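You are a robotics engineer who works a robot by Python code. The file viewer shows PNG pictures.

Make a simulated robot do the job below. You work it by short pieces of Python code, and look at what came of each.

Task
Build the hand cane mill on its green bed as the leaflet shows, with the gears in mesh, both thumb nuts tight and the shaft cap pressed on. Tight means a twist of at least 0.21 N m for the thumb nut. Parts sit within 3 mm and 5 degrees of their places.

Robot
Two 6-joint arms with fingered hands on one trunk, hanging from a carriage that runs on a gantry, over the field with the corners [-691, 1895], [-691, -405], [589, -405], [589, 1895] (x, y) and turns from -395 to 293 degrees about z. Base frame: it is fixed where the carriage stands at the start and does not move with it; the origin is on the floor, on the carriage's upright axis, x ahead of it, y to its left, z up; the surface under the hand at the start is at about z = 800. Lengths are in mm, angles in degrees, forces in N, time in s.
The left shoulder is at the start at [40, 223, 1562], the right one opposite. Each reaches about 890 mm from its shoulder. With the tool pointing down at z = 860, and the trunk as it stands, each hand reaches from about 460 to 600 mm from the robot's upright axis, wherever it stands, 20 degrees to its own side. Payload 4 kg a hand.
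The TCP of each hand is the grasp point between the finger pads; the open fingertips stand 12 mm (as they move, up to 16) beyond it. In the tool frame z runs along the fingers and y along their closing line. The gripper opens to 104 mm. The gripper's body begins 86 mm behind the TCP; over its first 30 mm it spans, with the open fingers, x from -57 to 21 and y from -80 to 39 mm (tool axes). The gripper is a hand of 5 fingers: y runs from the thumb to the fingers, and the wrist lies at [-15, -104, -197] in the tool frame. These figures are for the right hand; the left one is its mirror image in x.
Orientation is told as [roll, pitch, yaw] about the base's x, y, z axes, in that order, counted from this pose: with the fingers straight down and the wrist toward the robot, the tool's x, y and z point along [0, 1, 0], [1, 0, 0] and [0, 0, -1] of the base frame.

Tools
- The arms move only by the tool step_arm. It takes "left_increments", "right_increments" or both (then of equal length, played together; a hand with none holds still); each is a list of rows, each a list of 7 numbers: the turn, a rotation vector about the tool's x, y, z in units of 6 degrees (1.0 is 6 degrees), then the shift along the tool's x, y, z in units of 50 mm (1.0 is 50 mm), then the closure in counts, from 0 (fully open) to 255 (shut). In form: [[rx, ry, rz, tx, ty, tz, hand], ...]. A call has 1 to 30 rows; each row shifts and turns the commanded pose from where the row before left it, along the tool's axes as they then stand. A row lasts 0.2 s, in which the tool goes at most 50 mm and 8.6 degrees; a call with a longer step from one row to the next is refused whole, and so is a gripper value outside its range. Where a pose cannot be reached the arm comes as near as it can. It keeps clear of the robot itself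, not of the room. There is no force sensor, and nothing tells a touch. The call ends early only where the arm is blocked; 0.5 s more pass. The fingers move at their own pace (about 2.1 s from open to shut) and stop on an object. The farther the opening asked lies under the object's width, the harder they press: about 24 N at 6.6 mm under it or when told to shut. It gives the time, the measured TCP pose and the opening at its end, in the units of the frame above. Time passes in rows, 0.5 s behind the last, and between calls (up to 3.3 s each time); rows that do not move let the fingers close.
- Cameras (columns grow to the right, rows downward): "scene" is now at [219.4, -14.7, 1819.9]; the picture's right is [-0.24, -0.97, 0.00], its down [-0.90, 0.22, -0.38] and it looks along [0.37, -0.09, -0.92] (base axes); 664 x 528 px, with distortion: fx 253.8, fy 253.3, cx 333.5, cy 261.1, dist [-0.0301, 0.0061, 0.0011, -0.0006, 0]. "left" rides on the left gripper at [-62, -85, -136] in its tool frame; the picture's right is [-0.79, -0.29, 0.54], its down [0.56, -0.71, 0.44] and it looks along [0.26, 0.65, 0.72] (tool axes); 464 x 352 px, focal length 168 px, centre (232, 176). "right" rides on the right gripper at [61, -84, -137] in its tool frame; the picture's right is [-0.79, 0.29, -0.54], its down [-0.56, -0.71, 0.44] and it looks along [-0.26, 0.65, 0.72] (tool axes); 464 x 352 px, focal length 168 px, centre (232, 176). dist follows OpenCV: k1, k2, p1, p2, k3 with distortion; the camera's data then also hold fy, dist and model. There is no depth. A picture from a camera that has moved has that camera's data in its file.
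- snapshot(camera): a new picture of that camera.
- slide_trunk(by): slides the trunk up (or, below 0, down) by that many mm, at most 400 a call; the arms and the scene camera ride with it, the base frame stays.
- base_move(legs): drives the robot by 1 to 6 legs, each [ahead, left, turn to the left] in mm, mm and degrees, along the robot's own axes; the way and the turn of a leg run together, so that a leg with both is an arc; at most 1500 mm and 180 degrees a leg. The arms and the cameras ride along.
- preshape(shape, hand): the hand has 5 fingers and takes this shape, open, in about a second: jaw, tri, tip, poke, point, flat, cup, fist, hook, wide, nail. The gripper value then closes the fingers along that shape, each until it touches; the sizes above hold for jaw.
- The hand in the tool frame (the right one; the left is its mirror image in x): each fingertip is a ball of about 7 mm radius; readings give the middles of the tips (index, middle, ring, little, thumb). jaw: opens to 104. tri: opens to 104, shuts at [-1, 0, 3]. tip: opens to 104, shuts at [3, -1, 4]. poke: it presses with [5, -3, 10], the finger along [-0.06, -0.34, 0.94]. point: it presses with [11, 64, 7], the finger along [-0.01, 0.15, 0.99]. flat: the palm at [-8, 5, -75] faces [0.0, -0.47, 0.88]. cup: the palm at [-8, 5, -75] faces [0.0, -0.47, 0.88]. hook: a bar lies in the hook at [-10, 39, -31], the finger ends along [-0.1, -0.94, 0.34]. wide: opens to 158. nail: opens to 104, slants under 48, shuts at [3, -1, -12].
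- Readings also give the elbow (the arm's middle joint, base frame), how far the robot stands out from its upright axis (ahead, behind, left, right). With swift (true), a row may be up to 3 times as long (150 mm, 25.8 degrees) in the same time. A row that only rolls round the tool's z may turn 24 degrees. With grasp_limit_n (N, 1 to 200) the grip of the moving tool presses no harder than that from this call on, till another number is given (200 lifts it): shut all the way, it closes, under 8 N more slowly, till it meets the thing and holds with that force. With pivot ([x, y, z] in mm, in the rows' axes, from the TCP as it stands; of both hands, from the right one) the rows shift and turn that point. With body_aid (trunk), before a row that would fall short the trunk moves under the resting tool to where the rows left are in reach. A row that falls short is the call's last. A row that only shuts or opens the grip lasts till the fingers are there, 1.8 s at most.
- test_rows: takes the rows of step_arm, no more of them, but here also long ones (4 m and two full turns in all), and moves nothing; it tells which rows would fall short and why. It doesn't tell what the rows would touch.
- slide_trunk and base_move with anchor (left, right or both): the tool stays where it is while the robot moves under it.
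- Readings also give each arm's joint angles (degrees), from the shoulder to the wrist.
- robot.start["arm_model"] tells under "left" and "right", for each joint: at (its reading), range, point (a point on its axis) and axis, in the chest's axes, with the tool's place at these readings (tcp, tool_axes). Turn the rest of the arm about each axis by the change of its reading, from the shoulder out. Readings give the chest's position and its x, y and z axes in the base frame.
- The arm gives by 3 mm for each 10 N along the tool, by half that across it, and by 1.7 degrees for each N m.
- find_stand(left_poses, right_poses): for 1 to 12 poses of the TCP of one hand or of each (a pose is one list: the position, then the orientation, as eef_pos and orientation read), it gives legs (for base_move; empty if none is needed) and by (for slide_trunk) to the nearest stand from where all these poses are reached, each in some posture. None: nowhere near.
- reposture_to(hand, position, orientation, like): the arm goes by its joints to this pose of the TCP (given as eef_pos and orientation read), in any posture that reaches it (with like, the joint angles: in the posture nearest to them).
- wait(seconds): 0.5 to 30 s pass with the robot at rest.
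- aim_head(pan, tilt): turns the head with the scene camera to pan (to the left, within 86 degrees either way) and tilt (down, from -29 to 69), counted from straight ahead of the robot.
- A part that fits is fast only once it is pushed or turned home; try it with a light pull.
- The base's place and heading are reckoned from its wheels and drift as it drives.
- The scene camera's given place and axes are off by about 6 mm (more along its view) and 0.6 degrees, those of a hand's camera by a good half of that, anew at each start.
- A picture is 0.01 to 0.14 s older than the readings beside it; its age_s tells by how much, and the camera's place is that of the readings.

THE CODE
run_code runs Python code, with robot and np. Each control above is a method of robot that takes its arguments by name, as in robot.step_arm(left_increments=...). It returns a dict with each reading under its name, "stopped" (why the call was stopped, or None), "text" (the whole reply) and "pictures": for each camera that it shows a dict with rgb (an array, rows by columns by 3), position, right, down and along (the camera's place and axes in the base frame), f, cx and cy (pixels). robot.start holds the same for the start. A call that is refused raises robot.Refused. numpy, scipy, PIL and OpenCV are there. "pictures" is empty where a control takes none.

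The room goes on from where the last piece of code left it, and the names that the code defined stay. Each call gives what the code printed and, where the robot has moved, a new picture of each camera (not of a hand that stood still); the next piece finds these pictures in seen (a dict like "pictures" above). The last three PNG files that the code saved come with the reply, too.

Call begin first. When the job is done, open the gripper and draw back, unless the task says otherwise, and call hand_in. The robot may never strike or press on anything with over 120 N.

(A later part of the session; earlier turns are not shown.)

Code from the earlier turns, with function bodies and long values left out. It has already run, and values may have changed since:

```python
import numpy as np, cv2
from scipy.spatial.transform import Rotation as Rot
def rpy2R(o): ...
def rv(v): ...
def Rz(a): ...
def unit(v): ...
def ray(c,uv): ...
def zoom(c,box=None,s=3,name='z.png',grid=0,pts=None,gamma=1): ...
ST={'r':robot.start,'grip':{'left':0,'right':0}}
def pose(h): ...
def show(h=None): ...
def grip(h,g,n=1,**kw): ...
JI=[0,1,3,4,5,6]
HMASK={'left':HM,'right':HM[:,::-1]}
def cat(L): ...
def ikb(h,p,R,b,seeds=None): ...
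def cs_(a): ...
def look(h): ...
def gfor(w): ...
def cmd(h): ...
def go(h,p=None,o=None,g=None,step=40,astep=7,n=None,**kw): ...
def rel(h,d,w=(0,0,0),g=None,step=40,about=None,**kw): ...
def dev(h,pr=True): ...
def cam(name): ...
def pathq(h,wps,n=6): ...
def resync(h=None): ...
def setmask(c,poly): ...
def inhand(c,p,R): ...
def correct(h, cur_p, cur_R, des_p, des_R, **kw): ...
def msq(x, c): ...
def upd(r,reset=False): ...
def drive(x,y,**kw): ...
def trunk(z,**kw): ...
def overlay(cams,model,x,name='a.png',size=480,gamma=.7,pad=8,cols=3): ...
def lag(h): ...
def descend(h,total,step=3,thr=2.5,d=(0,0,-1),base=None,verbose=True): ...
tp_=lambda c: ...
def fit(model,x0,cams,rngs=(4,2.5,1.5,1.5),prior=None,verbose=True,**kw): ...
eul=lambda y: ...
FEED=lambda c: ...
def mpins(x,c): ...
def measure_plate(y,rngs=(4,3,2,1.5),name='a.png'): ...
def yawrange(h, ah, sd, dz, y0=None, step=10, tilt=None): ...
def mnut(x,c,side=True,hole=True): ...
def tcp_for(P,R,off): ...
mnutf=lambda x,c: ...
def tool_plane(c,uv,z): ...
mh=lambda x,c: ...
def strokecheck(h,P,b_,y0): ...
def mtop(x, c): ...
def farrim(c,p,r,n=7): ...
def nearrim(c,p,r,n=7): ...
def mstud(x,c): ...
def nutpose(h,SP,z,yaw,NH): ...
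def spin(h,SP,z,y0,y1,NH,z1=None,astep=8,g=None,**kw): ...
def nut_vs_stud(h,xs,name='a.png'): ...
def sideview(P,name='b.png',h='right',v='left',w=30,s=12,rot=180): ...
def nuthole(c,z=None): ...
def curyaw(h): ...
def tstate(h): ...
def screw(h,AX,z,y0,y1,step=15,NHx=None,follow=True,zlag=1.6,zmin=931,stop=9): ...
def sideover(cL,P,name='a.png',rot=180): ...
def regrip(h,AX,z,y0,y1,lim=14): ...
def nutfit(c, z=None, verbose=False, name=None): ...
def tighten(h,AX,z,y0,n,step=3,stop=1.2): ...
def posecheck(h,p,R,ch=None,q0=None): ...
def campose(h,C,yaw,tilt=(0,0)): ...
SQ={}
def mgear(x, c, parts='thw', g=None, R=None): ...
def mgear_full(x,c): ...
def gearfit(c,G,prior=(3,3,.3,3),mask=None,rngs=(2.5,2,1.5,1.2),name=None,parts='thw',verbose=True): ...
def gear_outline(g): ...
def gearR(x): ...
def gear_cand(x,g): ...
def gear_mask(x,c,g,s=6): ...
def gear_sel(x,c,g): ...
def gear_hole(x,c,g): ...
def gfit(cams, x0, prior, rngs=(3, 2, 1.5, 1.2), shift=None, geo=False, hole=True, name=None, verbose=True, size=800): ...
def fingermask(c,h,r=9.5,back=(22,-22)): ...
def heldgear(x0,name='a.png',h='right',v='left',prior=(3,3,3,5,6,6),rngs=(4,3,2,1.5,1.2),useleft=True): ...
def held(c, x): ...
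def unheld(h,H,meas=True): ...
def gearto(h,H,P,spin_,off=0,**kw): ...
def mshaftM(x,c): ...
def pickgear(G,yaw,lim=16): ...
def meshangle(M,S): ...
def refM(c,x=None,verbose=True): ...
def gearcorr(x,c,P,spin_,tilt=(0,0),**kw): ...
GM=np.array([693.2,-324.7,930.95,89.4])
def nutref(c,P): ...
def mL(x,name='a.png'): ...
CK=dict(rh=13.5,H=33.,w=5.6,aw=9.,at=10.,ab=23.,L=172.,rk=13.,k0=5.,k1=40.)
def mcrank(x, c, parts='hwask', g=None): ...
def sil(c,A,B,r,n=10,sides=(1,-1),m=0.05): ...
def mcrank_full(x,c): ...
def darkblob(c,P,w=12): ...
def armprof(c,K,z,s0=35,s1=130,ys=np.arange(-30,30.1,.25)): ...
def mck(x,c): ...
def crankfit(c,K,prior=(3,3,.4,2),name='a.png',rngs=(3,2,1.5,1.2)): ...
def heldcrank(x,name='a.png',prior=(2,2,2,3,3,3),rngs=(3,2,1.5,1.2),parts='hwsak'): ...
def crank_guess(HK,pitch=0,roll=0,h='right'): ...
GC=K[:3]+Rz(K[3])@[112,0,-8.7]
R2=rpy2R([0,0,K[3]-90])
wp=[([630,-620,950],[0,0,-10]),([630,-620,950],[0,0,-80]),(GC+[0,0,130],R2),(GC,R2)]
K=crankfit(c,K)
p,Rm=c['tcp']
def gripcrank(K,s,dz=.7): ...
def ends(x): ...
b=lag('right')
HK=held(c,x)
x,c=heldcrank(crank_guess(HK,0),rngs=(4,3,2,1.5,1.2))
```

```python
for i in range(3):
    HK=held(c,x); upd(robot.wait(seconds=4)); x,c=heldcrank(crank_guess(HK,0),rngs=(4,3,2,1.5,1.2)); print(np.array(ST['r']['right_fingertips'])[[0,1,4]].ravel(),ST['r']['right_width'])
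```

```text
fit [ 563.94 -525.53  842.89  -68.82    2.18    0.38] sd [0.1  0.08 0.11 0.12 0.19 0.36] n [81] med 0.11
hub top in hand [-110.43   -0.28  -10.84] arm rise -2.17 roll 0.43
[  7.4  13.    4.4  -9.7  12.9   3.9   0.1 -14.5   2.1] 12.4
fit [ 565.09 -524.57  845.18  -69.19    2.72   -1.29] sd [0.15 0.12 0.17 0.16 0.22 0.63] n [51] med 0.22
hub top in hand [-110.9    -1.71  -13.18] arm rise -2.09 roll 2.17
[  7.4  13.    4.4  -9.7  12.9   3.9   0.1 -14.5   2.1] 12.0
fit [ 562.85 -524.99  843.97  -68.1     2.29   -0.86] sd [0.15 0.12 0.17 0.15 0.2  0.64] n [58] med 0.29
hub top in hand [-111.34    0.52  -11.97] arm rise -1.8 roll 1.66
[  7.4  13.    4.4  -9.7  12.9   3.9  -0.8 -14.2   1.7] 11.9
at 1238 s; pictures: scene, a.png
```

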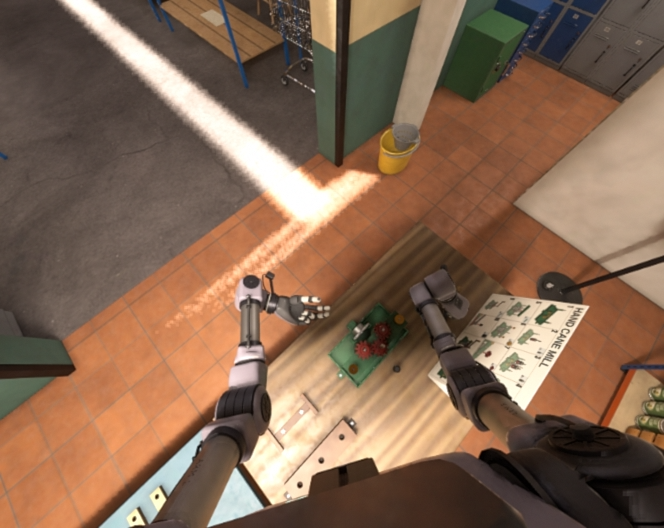

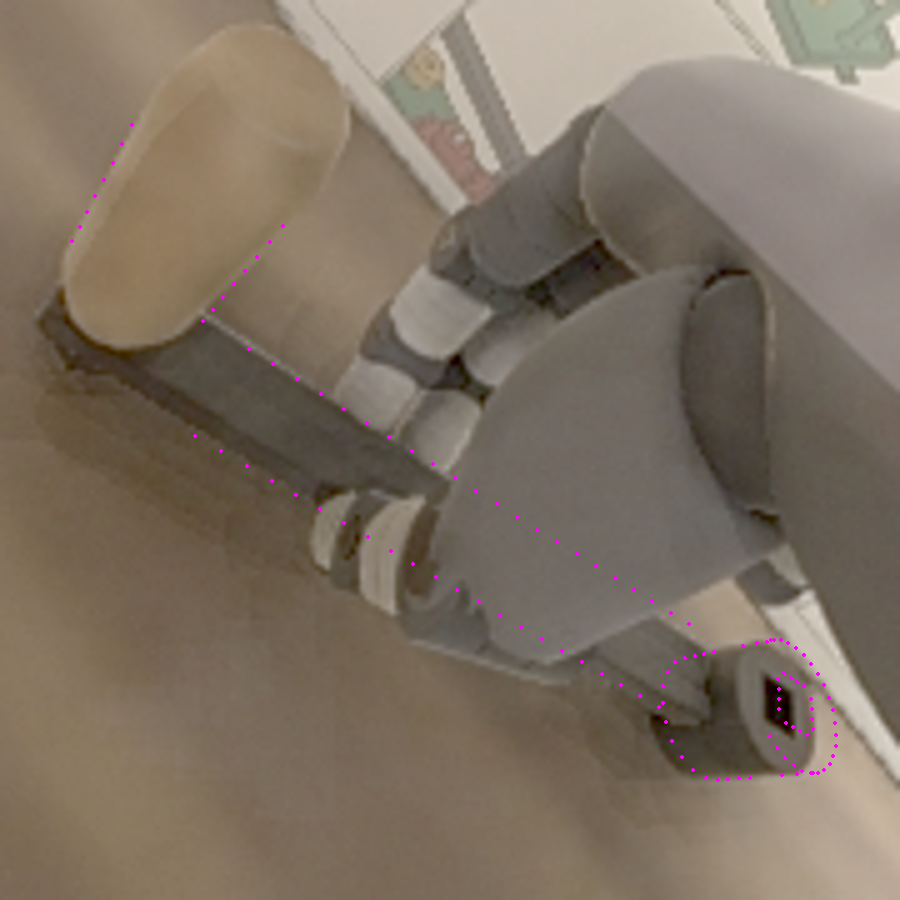

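```python
def blob(c,uv,w=9):
    u,v=np.round(uv).astype(int); a=cv2.GaussianBlur(c['rgb'].astype(np.float32).sum(2),(0,0),.9)[v-w:v+w+1,u-w:u+w+1]
    j,i=np.unravel_index(a.argmin(),a.shape); lo=a.min(); hi=np.percentile(a[max(j-6,0):j+7,max(i-5,0):i+6],70); m=(a<(lo+hi)/2).astype(np.uint8); n,L=cv2.connectedComponents(m); wt=np.where(L==L[j,i],hi-a,0); yy,xx=np.indices(a.shape)
    return np.array([(wt*xx).sum()/wt.sum()+u-w,(wt*yy).sum()/wt.sum()+v-w])
def hubtool(c,uv,sx=-110.4):
    p,R=c['tcp']; o=R.T@(c['position']-p); r=R.T@ray(c,uv); return o+r*(sx-o[0])/r[0]
uv=np.array([310,259.]); 
for i in range(14):
    c=look('right'); uv=blob(c,uv,6); print(round(ST['r']['clock'],1),uv,hubtool(c,uv),ST['r']['right_width'],np.array(ST['r']['right_fingertips'])[[0,1,4]].ravel())
zoom(c,(270,230,340,290),10,'a.png',gamma=.45,grid=10)
```

```text
1238.9 [309.31 258.87] [-110.4    -0.24   -8.49] 11.9 [  7.4  13.    4.4  -9.7  12.9   3.9  -0.8 -14.2   1.7]
1239.4 [310.34 260.93] [-110.4    -2.62   -9.81] 12.1 [  7.4  13.    4.4  -9.7  12.9   3.9  -0.1 -14.2   1.4]
1239.9 [310.79 261.09] [-110.4    -2.82  -10.34] 12.1 [  7.4  13.    4.4  -9.7  12.9   3.9  -0.1 -14.2   1.4]
1240.4 [310.58 260.99] [-110.4    -2.7   -10.09] 12.1 [  7.4  13.    4.4  -9.7  12.9   3.9  -0.1 -14.2   1.4]
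1240.9 [310.59 260.99] [-110.4    -2.71  -10.1 ] 12.1 [  7.4  13.    4.4  -9.7  12.9   3.9  -0.1 -14.2   1.4]
1241.4 [310.58 260.96] [-110.4    -2.69  -10.1 ] 12.1 [  7.4  13.    4.4  -9.7  12.9   3.9  -0.1 -14.2   1.4]
1241.9 [310.59 260.98] [-110.4    -2.7   -10.08] 12.1 [  7.4  13.    4.4  -9.7  12.9   3.9  -0.1 -14.2   1.4]
1242.4 [310.61 260.93] [-110.4    -2.67  -10.12] 12.1 [  7.4  13.    4.4  -9.7  12.9   3.9  -0.1 -14.2   1.4]
1243.0 [310.59 260.97] [-110.4    -2.71  -10.08] 12.1 [  7.4  13.    4.4  -9.7  12.9   3.9  -0.1 -14.2   1.4]
1243.5 [310.59 260.98] [-110.4    -2.72  -10.09] 12.1 [  7.4  13.    4.4  -9.7  12.9   3.9  -0.1 -14.2   1.4]
1244.0 [310.6 261. ] [-110.4    -2.75  -10.1 ] 12.1 [  7.4  13.    4.4  -9.7  12.9   3.9  -0.1 -14.2   1.4]
1244.5 [310.59 260.97] [-110.4    -2.72  -10.1 ] 12.1 [  7.4  13.    4.4  -9.7  12.9   3.9  -0.1 -14.2   1.4]
1245.0 [310.59 260.98] [-110.4    -2.73  -10.09] 12.1 [  7.4  13.    4.4  -9.7  12.9   3.9  -0.1 -14.2   1.4]
1245.5 [310.58 260.97] [-110.4    -2.73  -10.08] 12.1 [  7.4  13.    4.4  -9.7  12.9   3.9  -0.1 -14.2   1.4]
at 1246 s; pictures: scene, a.png
```

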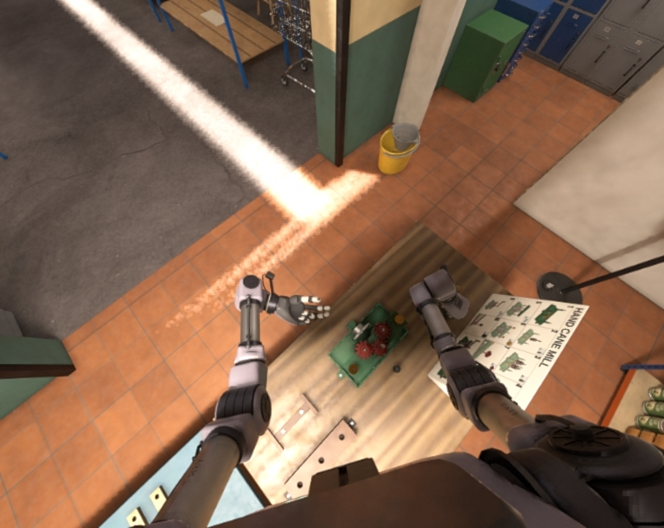

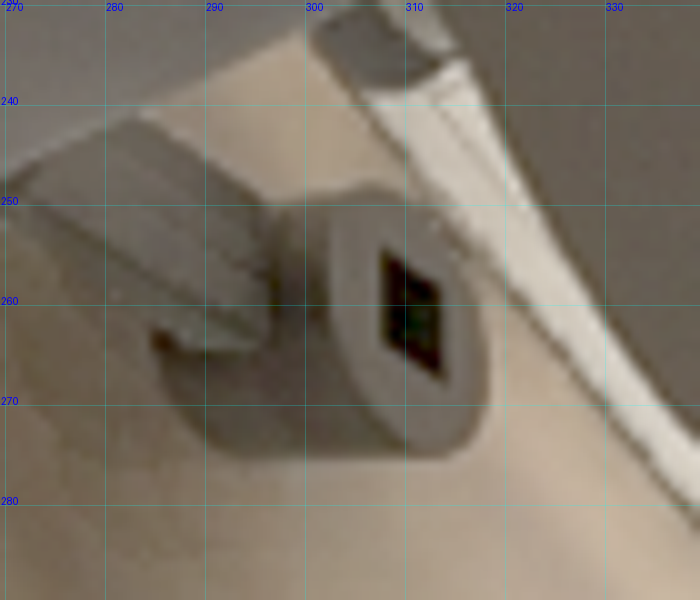

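```python
HKn=held(c,x)
MS=np.array([693.2,-324.3]); az=-93.5; Tp=np.r_[MS+110*np.array(cs_(az)),0]; Ri=rpy2R([0,0,az-90])
for b_ in[(585,60,-48,1560),(585,60,-48,1600),(585,30,-48,1600),(585,100,-48,1580),(585,40,-40,1600),(585,40,-30,1620),(585,100,-40,1580)]:
    out=[]
    for z in(1030,960):
        q,e=ikb('right',Tp+[0,0,z],Ri,b_,[[10,5,0,60,-20,-100,140]]); out.append((np.round(q[JI]).astype(int),round(e,1)))
    print(b_,out)
```

```text
(585, 60, -48, 1560) [(array([  21,  -12,   64,  -36, -114,  137]), np.float64(0.0)), (array([  24,  -11,   47,  -32, -102,  145]), np.float64(0.0))]
(585, 60, -48, 1600) [(array([  22,  -11,   55,  -34, -107,  141]), np.float64(0.0)), (array([ 29, -10,  31, -30, -92, 150]), np.float64(0.0))]
(585, 30, -48, 1600) [(array([  18,  -14,   60,  -36, -108,  141]), np.float64(0.0)), (array([ 23, -12,  40, -32, -95, 150]), np.float64(0.0))]
(585, 100, -48, 1580) [(array([  27,   -8,   51,  -31, -108,  139]), np.float64(0.0)), (array([ 35,  -7,  25, -28, -91, 149]), np.float64(0.0))]
(585, 40, -40, 1600) [(array([  14,   -7,   69,  -28, -113,  143]), np.float64(0.0)), (array([  17,   -6,   50,  -25, -100,  150]), np.float64(0.0))]
(585, 40, -30, 1620) [(array([   6,    2,   76,  -15, -115,  150]), np.float64(0.0)), (array([  10,    2,   57,  -15, -101,  154]), np.float64(0.0))]
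(585, 100, -40, 1580) [(array([  21,   -1,   63,  -24, -113,  141]), np.float64(0.0)), (array([ 25,  -1,  43, -22, -99, 147]), np.float64(0.0))]
at 1246 s; pictures: none, as the robot has not moved
```

```python
for b_ in[(585,140,-30,1540),(585,170,-30,1540),(585,150,-30,1580),(585,120,-20,1560),(560,120,-20,1590)]:
    out=[]
    for az,z in((-3.5,1035),(-3.5,960),(-45,960),(-90,960)):
        Tp=np.r_[MS+110*np.array(cs_(az)),z]; q,e=ikb('right',Tp,rpy2R([0,0,az-90]),b_,[[10,5,0,70,-30,-80,90]]); out.append((np.round(q[JI]).astype(int).tolist(),round(float(e),1)))
    print(b_,out)
pathq('right',[([620,-631,900],cmd('right')[1]),([700,-640,1000],[0,0,-130]),([803,-560,1050],[0,0,-95])],3)
```

```text
(585, 140, -30, 1540) [([-2, -11, 97, -44, -78, 64], 0.0), ([-2, -9, 83, -45, -68, 75], 0.0), ([12, 0, 67, -36, -90, 109], 0.0), ([17, 11, 60, -11, -109, 143], 0.0)]
(585, 170, -30, 1540) [([0, -6, 95, -39, -79, 65], 0.0), ([0, -5, 81, -41, -68, 74], 0.0), ([15, 3, 63, -33, -88, 108], 0.0), ([22, 13, 53, -10, -105, 142], 0.0)]
(585, 150, -30, 1580) [([-2, -8, 89, -43, -73, 70], 0.0), ([0, -6, 73, -45, -62, 81], 0.0), ([15, 1, 56, -35, -83, 113], 0.0), ([22, 10, 45, -12, -98, 145], 0.0)]
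(585, 120, -20, 1560) [([-10, -4, 102, -39, -81, 75], 0.0), ([-10, -3, 87, -41, -70, 85], 0.0), ([2, 6, 75, -27, -93, 116], 0.0), ([4, 19, 72, 3, -110, 153], 0.0)]
(560, 120, -20, 1590) [([-7, -5, 93, -41, -77, 79], 0.0), ([-5, -3, 76, -43, -66, 89], 0.0), ([8, 5, 63, -29, -88, 119], 0.0), ([11, 16, 58, -1, -103, 152], 0.0)]
[  2  13  67 -17 -91 128] 0.0 | [  1  13  72 -17 -95 127] 0.0 | [  0  14  77 -16 -99 125] 0.0 | 
[   1   12   83  -21 -101  116] 0.0 | [   1   11   88  -24 -101  105] 0.0 | [   3   10   93  -27 -101   95] 0.0 | 
[  3   4  97 -33 -97  83] 0.0 | [  3  -2 101 -38 -92  71] 0.0 | [  3  -8 103 -41 -88  59] 0.0 |
at 1246 s; pictures: none, as the robot has not moved
```

```python
def crank_now(c):
    # start from the hole blob
    uv=blob(c,[310.3,260],9); hb=hubtool(c,uv); p,R=c['tcp']; piv=np.array([0,0,3.3]); v=hb-piv; v0=np.array([-110.4,0,-13.0])
    Q=Rot.align_vectors([unit(v)],[unit(v0)])[0].as_matrix(); Rk=R@Q@np.diag([1,-1,-1.]); P=p+R@hb
    w=np.degrees(np.cross([0,0,1],Rk[:,2])); S=rv(w).T@Rk; return np.r_[P,np.degrees(np.arctan2(S[1,0],S[0,0])),w[:2]]
def hc(name='a.png',**kw):
    c=look('right'); return heldcrank(crank_now(c),name,**kw)
go('right',[612,-631,900],step=10); x,c=hc(None)
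go('right',[700,-620,960],[0,0,-135],step=12,astep=2.5); go('right',[780,-580,990],[0,0,-100],step=12,astep=2.5); x,c=hc(None)
trunk(1560); drive(585,175); x,c=hc(); show()
```

```text
fit [ 574.38 -524.46  910.32  -70.65    2.69    0.56] sd [0.12 0.11 0.15 0.16 0.25 0.41] n [82] med 0.29
hub top in hand [-111.19   -2.22   -9.71] arm rise -2.73 roll 0.37
fit [ 671.62 -558.18 1001.16  -11.08    0.14    2.02] sd [0.1  0.09 0.13 0.13 0.46 0.26] n [78] med 0.19
hub top in hand [-110.36   -0.89  -10.63] arm rise -2.01 roll -0.25
fit [ 675.5  -319.23 1065.8   -12.54    1.67    2.15] sd [0.09 0.09 0.11 0.13 0.38 0.24] n [81] med 0.14
hub top in hand [-109.46   -2.82  -11.17] arm rise -2.46 roll 1.16
left [908.0, -38.3, 1055.2] [152.3, 69.0, -166.2] w 70.7 tri q [16.9, -6.6, 0.0, 61.2, 61.3, -104.6, 82.4] elb [822.2, 249.6, 1240.7]
right [782.8, -341.9, 1054.9] [0.1, -0.2, -100.2] w 12.1 tri q [0.6, -3.4, 0.0, 94.9, -38.3, -82.2, 70.4] elb [547.7, -34.2, 1216.1]
base [582.5, 178.8, -30.0] chest [584.6, 176.1, 1559.5] t 1259.4
at 1259 s; pictures: scene, right, left, a.png
```

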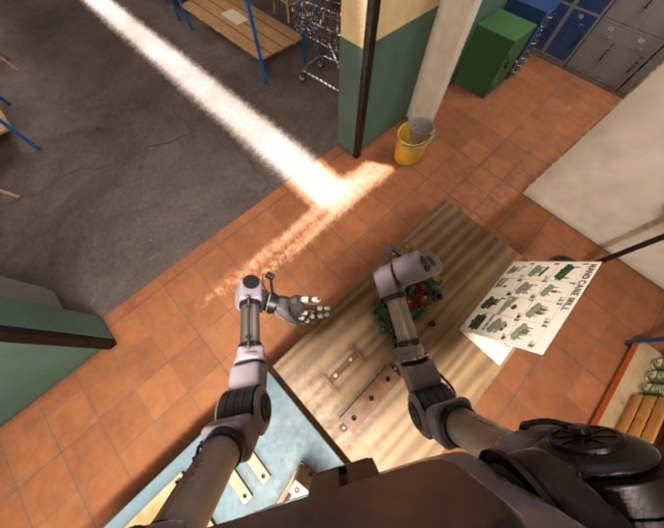

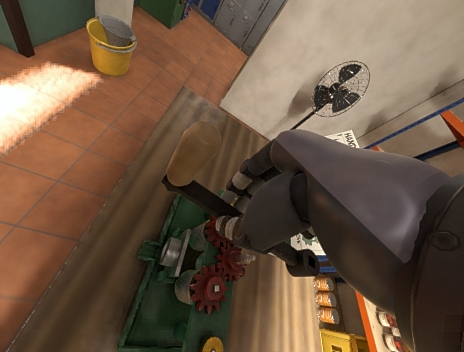

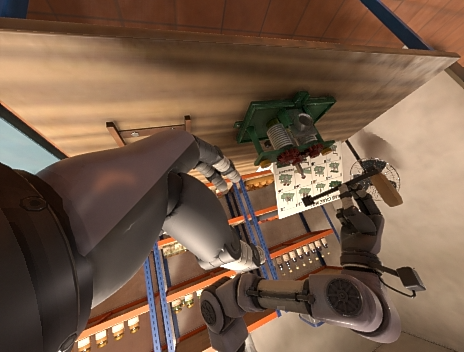

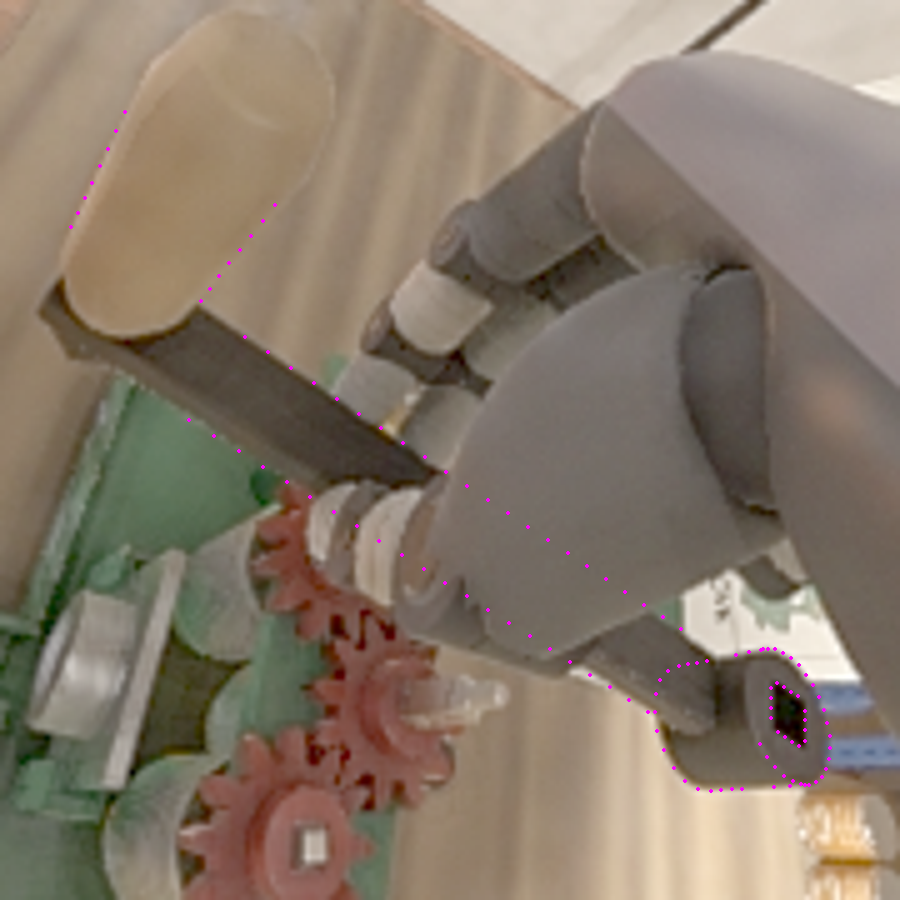

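```python
import inspect
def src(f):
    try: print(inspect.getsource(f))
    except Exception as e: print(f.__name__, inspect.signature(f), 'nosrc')
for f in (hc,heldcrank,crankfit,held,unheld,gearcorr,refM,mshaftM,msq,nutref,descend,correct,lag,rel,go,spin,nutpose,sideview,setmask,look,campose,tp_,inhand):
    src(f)
print(CK,MS,GM,SQ)
```

```text
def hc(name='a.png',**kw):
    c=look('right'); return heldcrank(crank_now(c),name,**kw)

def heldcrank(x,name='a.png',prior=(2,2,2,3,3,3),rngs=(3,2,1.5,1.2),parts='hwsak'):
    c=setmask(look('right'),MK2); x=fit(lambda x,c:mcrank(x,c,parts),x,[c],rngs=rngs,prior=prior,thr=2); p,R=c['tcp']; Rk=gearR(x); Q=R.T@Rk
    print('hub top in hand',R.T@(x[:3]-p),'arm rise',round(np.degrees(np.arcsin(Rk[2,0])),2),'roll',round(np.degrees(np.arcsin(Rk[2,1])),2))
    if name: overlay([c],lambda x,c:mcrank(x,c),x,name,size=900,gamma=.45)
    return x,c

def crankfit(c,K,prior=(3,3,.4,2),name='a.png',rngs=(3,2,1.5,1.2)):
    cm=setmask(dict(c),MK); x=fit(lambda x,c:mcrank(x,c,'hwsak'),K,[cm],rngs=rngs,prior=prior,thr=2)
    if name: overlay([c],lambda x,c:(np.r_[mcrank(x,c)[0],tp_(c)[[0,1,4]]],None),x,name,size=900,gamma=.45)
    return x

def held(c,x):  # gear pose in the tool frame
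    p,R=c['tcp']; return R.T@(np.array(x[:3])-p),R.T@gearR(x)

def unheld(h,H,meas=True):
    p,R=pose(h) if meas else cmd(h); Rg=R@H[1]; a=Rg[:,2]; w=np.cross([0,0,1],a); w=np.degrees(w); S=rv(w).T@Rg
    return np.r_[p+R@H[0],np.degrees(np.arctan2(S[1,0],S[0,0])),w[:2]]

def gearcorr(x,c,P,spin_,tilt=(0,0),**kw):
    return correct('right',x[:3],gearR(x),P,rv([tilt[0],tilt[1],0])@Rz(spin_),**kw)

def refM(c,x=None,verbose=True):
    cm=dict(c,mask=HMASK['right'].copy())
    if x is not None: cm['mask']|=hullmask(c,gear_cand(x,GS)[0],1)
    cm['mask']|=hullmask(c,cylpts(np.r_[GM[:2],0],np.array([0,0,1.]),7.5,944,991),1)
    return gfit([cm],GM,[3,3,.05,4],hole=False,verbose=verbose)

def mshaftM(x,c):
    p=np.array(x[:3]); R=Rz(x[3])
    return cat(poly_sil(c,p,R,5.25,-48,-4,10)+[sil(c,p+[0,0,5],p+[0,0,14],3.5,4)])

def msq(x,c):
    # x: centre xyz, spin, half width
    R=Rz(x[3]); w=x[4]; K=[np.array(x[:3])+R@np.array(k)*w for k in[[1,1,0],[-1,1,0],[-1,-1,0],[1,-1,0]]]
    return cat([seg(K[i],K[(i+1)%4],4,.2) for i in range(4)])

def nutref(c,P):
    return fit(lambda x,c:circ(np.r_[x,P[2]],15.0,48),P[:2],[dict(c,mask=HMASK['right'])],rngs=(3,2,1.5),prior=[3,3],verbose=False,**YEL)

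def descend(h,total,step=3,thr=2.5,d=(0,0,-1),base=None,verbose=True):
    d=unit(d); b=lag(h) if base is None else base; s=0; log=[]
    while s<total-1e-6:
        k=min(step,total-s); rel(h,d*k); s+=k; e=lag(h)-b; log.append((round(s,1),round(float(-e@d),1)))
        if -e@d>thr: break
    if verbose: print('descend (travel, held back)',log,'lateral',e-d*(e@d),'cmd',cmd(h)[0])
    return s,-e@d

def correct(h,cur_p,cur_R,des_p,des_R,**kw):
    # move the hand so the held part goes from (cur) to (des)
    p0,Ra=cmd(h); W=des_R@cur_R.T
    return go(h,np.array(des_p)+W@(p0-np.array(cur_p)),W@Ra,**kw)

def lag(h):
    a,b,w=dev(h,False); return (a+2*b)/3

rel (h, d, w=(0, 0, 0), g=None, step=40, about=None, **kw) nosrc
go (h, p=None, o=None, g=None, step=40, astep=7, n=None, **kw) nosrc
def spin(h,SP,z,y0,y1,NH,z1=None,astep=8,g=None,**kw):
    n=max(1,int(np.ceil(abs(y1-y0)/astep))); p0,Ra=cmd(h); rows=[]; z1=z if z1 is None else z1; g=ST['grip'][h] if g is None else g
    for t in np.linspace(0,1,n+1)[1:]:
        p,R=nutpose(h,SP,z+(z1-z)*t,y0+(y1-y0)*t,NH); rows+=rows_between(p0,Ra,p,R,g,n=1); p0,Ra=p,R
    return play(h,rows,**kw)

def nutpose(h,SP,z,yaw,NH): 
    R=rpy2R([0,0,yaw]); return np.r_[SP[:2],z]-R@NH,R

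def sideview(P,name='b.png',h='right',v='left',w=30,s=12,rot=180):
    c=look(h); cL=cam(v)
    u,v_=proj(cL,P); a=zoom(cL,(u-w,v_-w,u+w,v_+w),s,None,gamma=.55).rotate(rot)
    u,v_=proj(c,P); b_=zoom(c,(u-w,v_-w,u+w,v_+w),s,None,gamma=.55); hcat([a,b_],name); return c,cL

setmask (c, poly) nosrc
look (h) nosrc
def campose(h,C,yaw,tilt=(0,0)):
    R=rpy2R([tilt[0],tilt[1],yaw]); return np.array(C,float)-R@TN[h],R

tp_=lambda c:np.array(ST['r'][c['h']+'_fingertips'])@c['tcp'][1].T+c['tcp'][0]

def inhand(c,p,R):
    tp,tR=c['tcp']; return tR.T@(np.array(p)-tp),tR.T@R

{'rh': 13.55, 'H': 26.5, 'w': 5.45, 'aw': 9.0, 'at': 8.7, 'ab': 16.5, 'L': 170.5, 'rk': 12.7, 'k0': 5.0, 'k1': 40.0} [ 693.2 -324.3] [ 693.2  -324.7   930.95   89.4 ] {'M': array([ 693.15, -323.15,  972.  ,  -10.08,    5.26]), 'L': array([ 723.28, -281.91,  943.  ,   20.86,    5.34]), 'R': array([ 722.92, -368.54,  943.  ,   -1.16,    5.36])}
at 1259 s; pictures: none, as the robot has not moved
```

```python
r=upd(robot.wait(seconds=.5))
print(r['text'][:2500])
from PIL import Image
for h in('left','right','scene'):
    c=look(h); Image.fromarray(c['rgb']).resize((c['rgb'].shape[1]*2,c['rgb'].shape[0]*2),Image.LANCZOS).save(f'v_{h}.png')
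```

```text
clock: 1259.9
left_eef_pos: [908.0, -38.3, 1055.2]
left_orientation: [152.3, 69.0, -166.2]
left_width: 70.7
left_shape: tri
left_fingertips: [[-9.1, 43.5, 3.8], [10.1, 42.6, 3.7], [25.6, -7.1, -55.5], [41.7, -10.2, -61.5], [-0.8, -43.6, 3.0]]
left_joint angles: [16.9, -6.6, 0.0, 61.2, 61.3, -104.6, 82.4]
left_elbow: [822.2, 249.6, 1240.7]
right_eef_pos: [782.8, -341.9, 1054.9]
right_orientation: [0.1, -0.2, -100.2]
right_width: 12.1
right_shape: tri
right_fingertips: [[7.4, 13.0, 4.4], [-9.7, 12.9, 3.9], [-27.6, -4.7, -64.4], [-42.8, -6.9, -71.7], [-0.1, -14.2, 1.4]]
right_joint angles: [0.6, -3.4, 0.0, 94.9, -38.3, -82.2, 70.4]
right_elbow: [547.7, -34.2, 1216.1]
trunk travel left (down, up): [-732.0, 68.0]
robot x, y, heading: [582.5, 178.8, -30.0]
stands out: [529.0, 94.0, 285.0, 403.0]
chest position: [584.6, 176.1, 1559.5]
chest axes: [[0.8642, -0.5032, -0.0002], [0.5032, 0.8642, 0.0001], [0.0001, -0.0002, 1.0]]
head pan, tilt: [-13.9, 67.5]
at 1261 s; pictures: scene, v_left.png, v_right.png, v_scene.png
```

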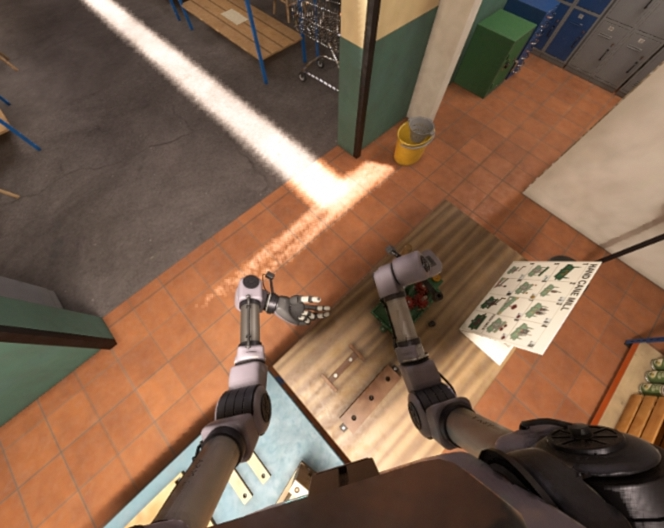

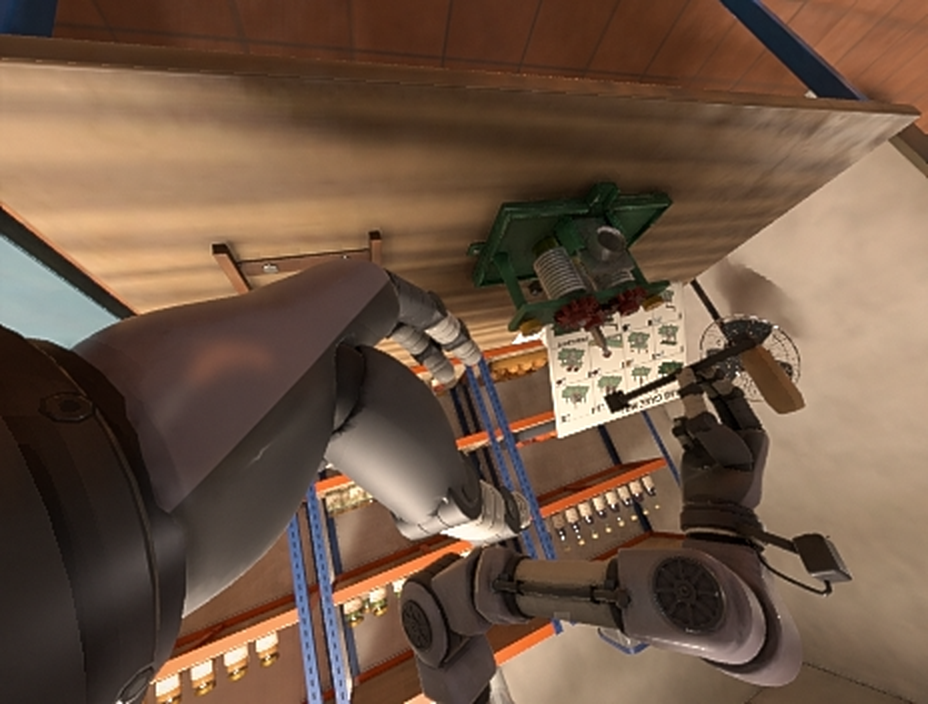

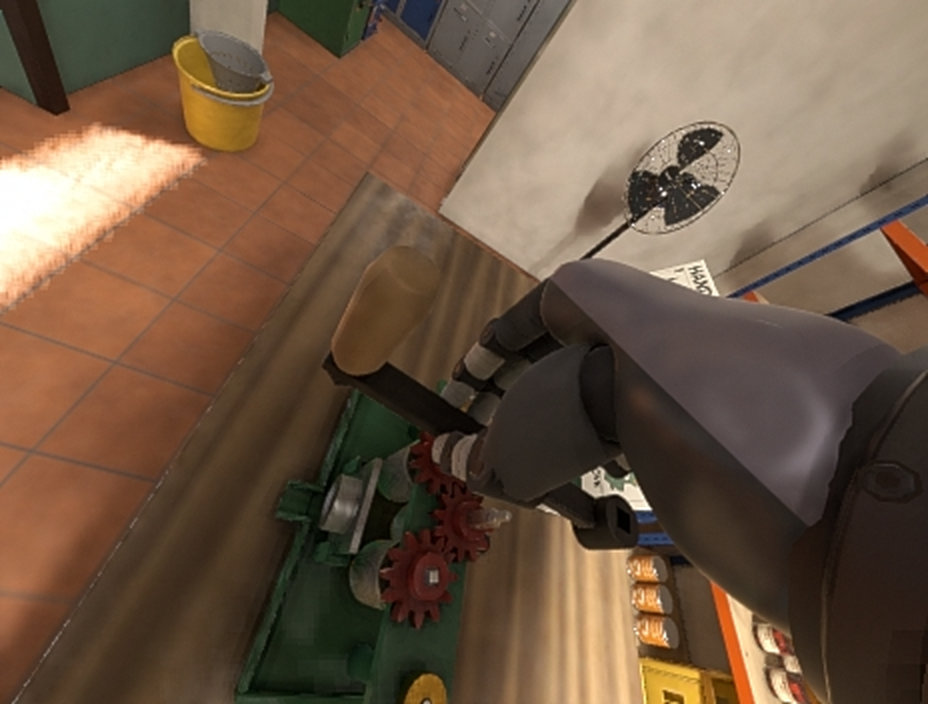

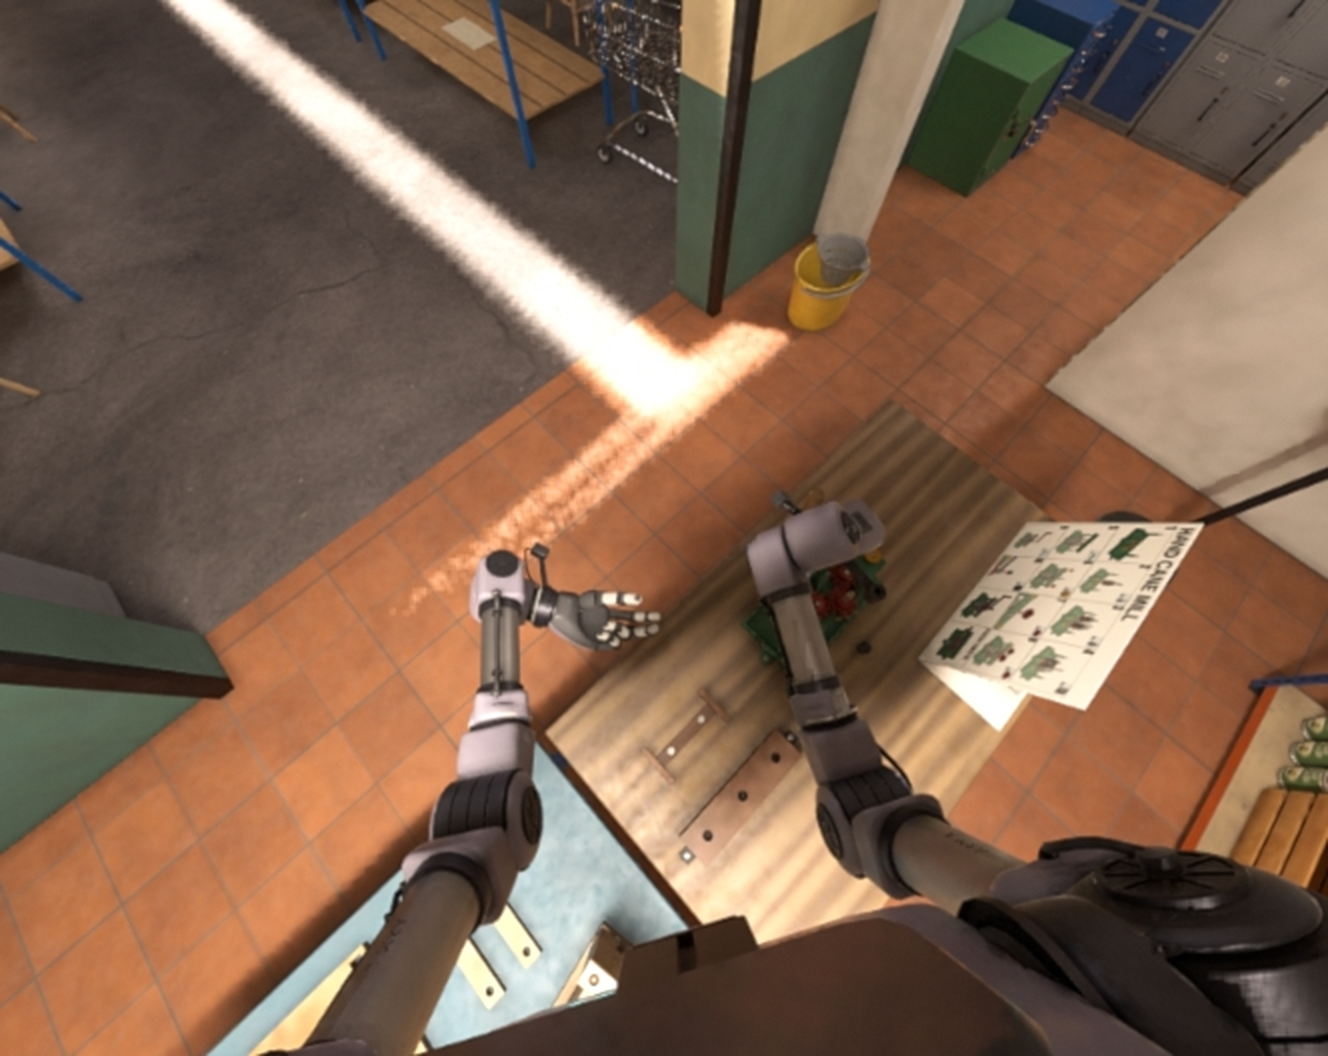

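```python
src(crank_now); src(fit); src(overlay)
x,c=hc('a.png'); print(x)
cL=cam('left')
gm=refM(c); 
cm=dict(c,mask=HMASK['right'].copy())
sh=fit(mshaftM,[693.2,-324.3,974,-3.5],[cm],rngs=(3,2,1.5),prior=[3,3,1,3],thr=3)
print(sh)
overlay([c,cL],mshaftM,sh,'b.png',size=700,gamma=.5)
```

```text
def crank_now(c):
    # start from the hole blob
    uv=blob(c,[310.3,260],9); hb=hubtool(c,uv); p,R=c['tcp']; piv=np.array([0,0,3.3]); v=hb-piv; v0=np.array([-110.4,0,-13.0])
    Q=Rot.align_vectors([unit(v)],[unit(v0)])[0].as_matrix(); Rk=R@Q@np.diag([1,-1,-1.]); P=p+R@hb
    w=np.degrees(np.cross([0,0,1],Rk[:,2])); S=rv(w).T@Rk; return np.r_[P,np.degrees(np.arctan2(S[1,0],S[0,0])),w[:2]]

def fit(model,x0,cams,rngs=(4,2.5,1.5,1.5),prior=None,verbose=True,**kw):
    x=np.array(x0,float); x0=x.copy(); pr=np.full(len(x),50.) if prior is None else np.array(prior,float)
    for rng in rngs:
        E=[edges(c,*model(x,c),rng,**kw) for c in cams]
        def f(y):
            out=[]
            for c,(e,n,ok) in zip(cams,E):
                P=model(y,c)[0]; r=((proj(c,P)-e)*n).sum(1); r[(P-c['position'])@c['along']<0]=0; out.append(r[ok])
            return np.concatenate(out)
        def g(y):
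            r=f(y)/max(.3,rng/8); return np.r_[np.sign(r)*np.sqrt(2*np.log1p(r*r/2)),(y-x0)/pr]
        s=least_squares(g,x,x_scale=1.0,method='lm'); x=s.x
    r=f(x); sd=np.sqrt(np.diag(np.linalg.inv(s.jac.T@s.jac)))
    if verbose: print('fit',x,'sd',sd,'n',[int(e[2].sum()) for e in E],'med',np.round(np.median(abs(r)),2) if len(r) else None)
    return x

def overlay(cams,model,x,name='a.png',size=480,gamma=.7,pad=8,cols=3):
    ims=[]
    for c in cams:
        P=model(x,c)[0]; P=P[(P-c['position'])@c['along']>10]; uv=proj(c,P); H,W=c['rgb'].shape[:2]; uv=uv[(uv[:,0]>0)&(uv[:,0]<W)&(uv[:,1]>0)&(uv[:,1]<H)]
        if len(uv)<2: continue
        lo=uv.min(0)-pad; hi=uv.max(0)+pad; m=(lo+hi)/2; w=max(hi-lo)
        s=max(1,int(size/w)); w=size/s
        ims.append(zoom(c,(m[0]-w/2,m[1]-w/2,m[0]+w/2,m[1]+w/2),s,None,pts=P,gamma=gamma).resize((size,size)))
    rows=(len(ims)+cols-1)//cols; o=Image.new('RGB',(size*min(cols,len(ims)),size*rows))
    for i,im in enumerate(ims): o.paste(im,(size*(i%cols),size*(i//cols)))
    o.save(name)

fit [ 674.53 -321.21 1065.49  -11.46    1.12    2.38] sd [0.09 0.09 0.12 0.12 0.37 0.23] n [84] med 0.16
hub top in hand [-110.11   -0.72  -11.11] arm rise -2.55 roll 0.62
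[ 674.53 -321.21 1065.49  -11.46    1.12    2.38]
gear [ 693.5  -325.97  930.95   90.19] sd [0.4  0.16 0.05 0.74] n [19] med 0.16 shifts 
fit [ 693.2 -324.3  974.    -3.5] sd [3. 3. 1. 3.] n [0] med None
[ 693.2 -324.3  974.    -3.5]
at 1262 s; pictures: scene, a.png, b.png
```

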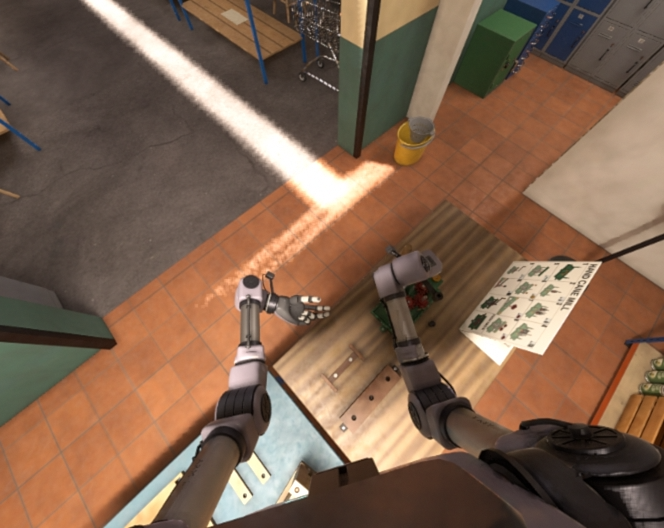

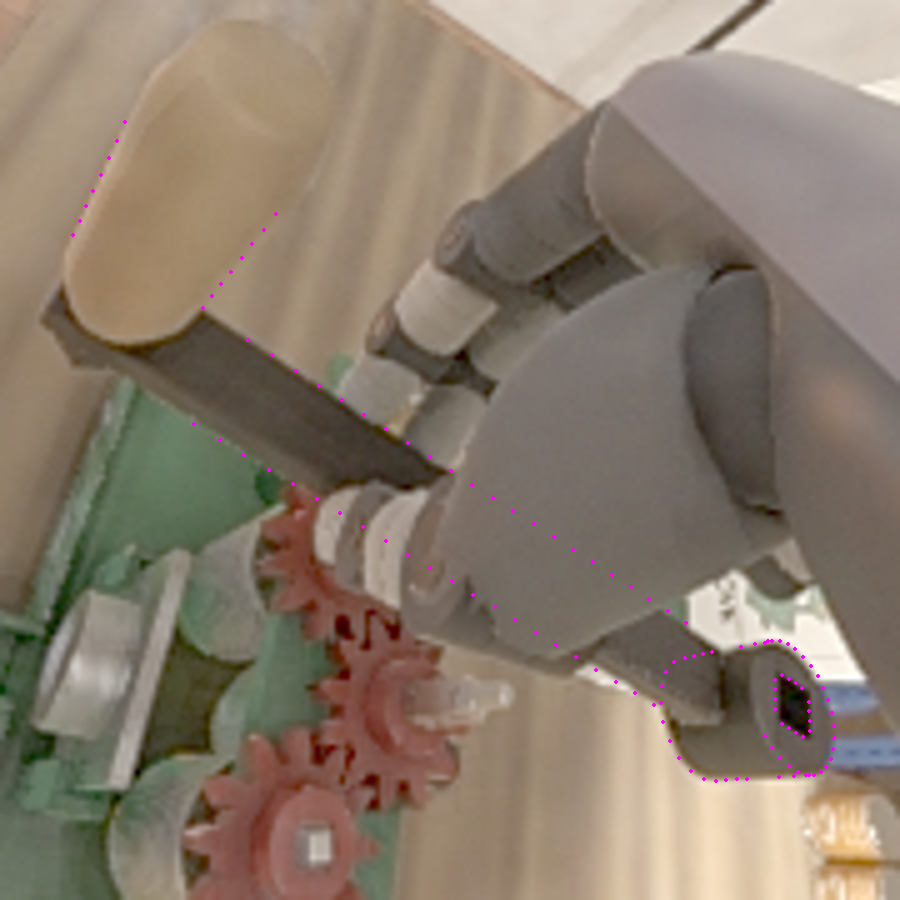

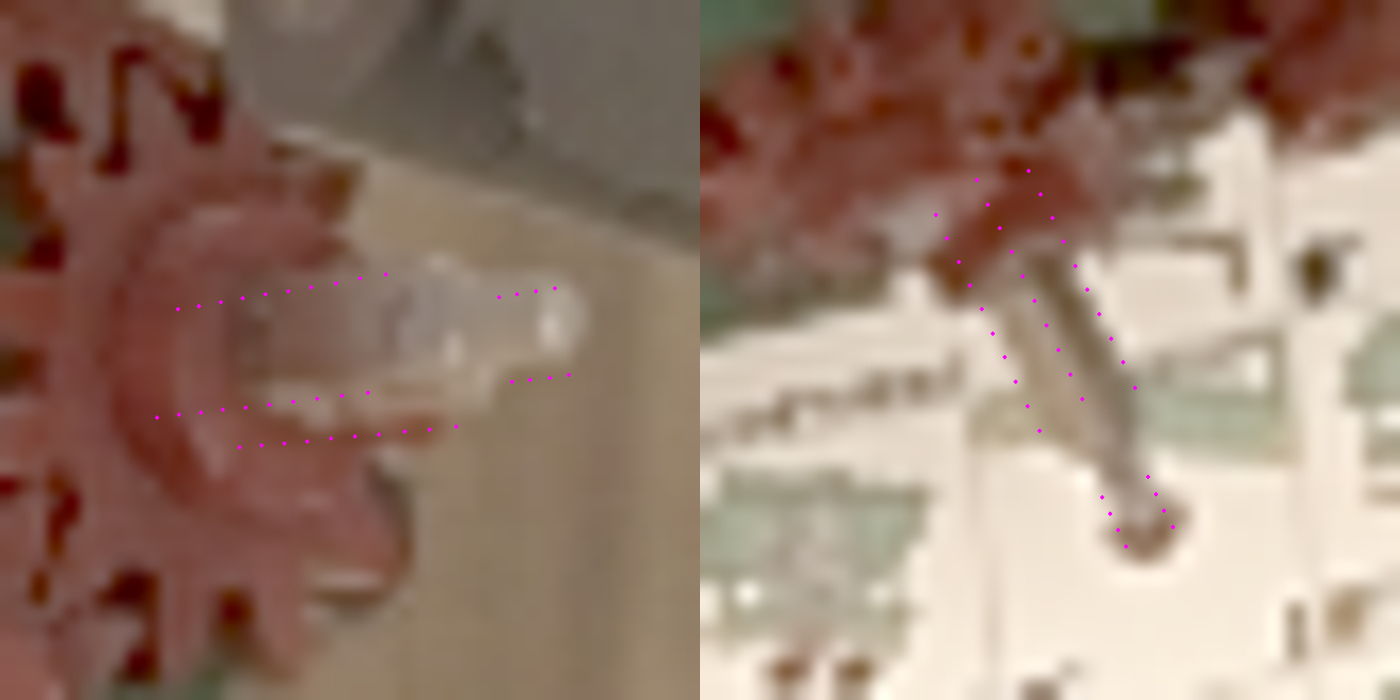

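```python
resync()
gearcorr(x,c,[693.4,-325.3,1030.5],-3.0,step=8,astep=1.5)
print(pose('right')[0],cmd('right')[0])
x,c=hc('a.png')
cL=cam('left')
sh=np.array([693.4,-325.3,974,-3.5])
both=lambda y,c:cat([mcrank(x,c),mshaftM(sh,c)])
overlay([cL],both,x,'b.png',size=1100,gamma=.6)
sideview([693.4,-325.3,990],'c.png',w=32,s=11,rot=0)
```

```text
[ 802.8 -330.1 1024.2] [ 803.33 -329.58 1024.7 ]
fit [ 693.44 -323.88 1029.34   -3.8     0.24   -0.92] sd [0.09 0.09 0.12 0.15 0.4  0.24] n [88] med 0.24
hub top in hand [-109.72   -3.33  -10.77] arm rise 0.91 roll 0.3
at 1266 s; pictures: scene, right, a.png, b.png, c.png
```

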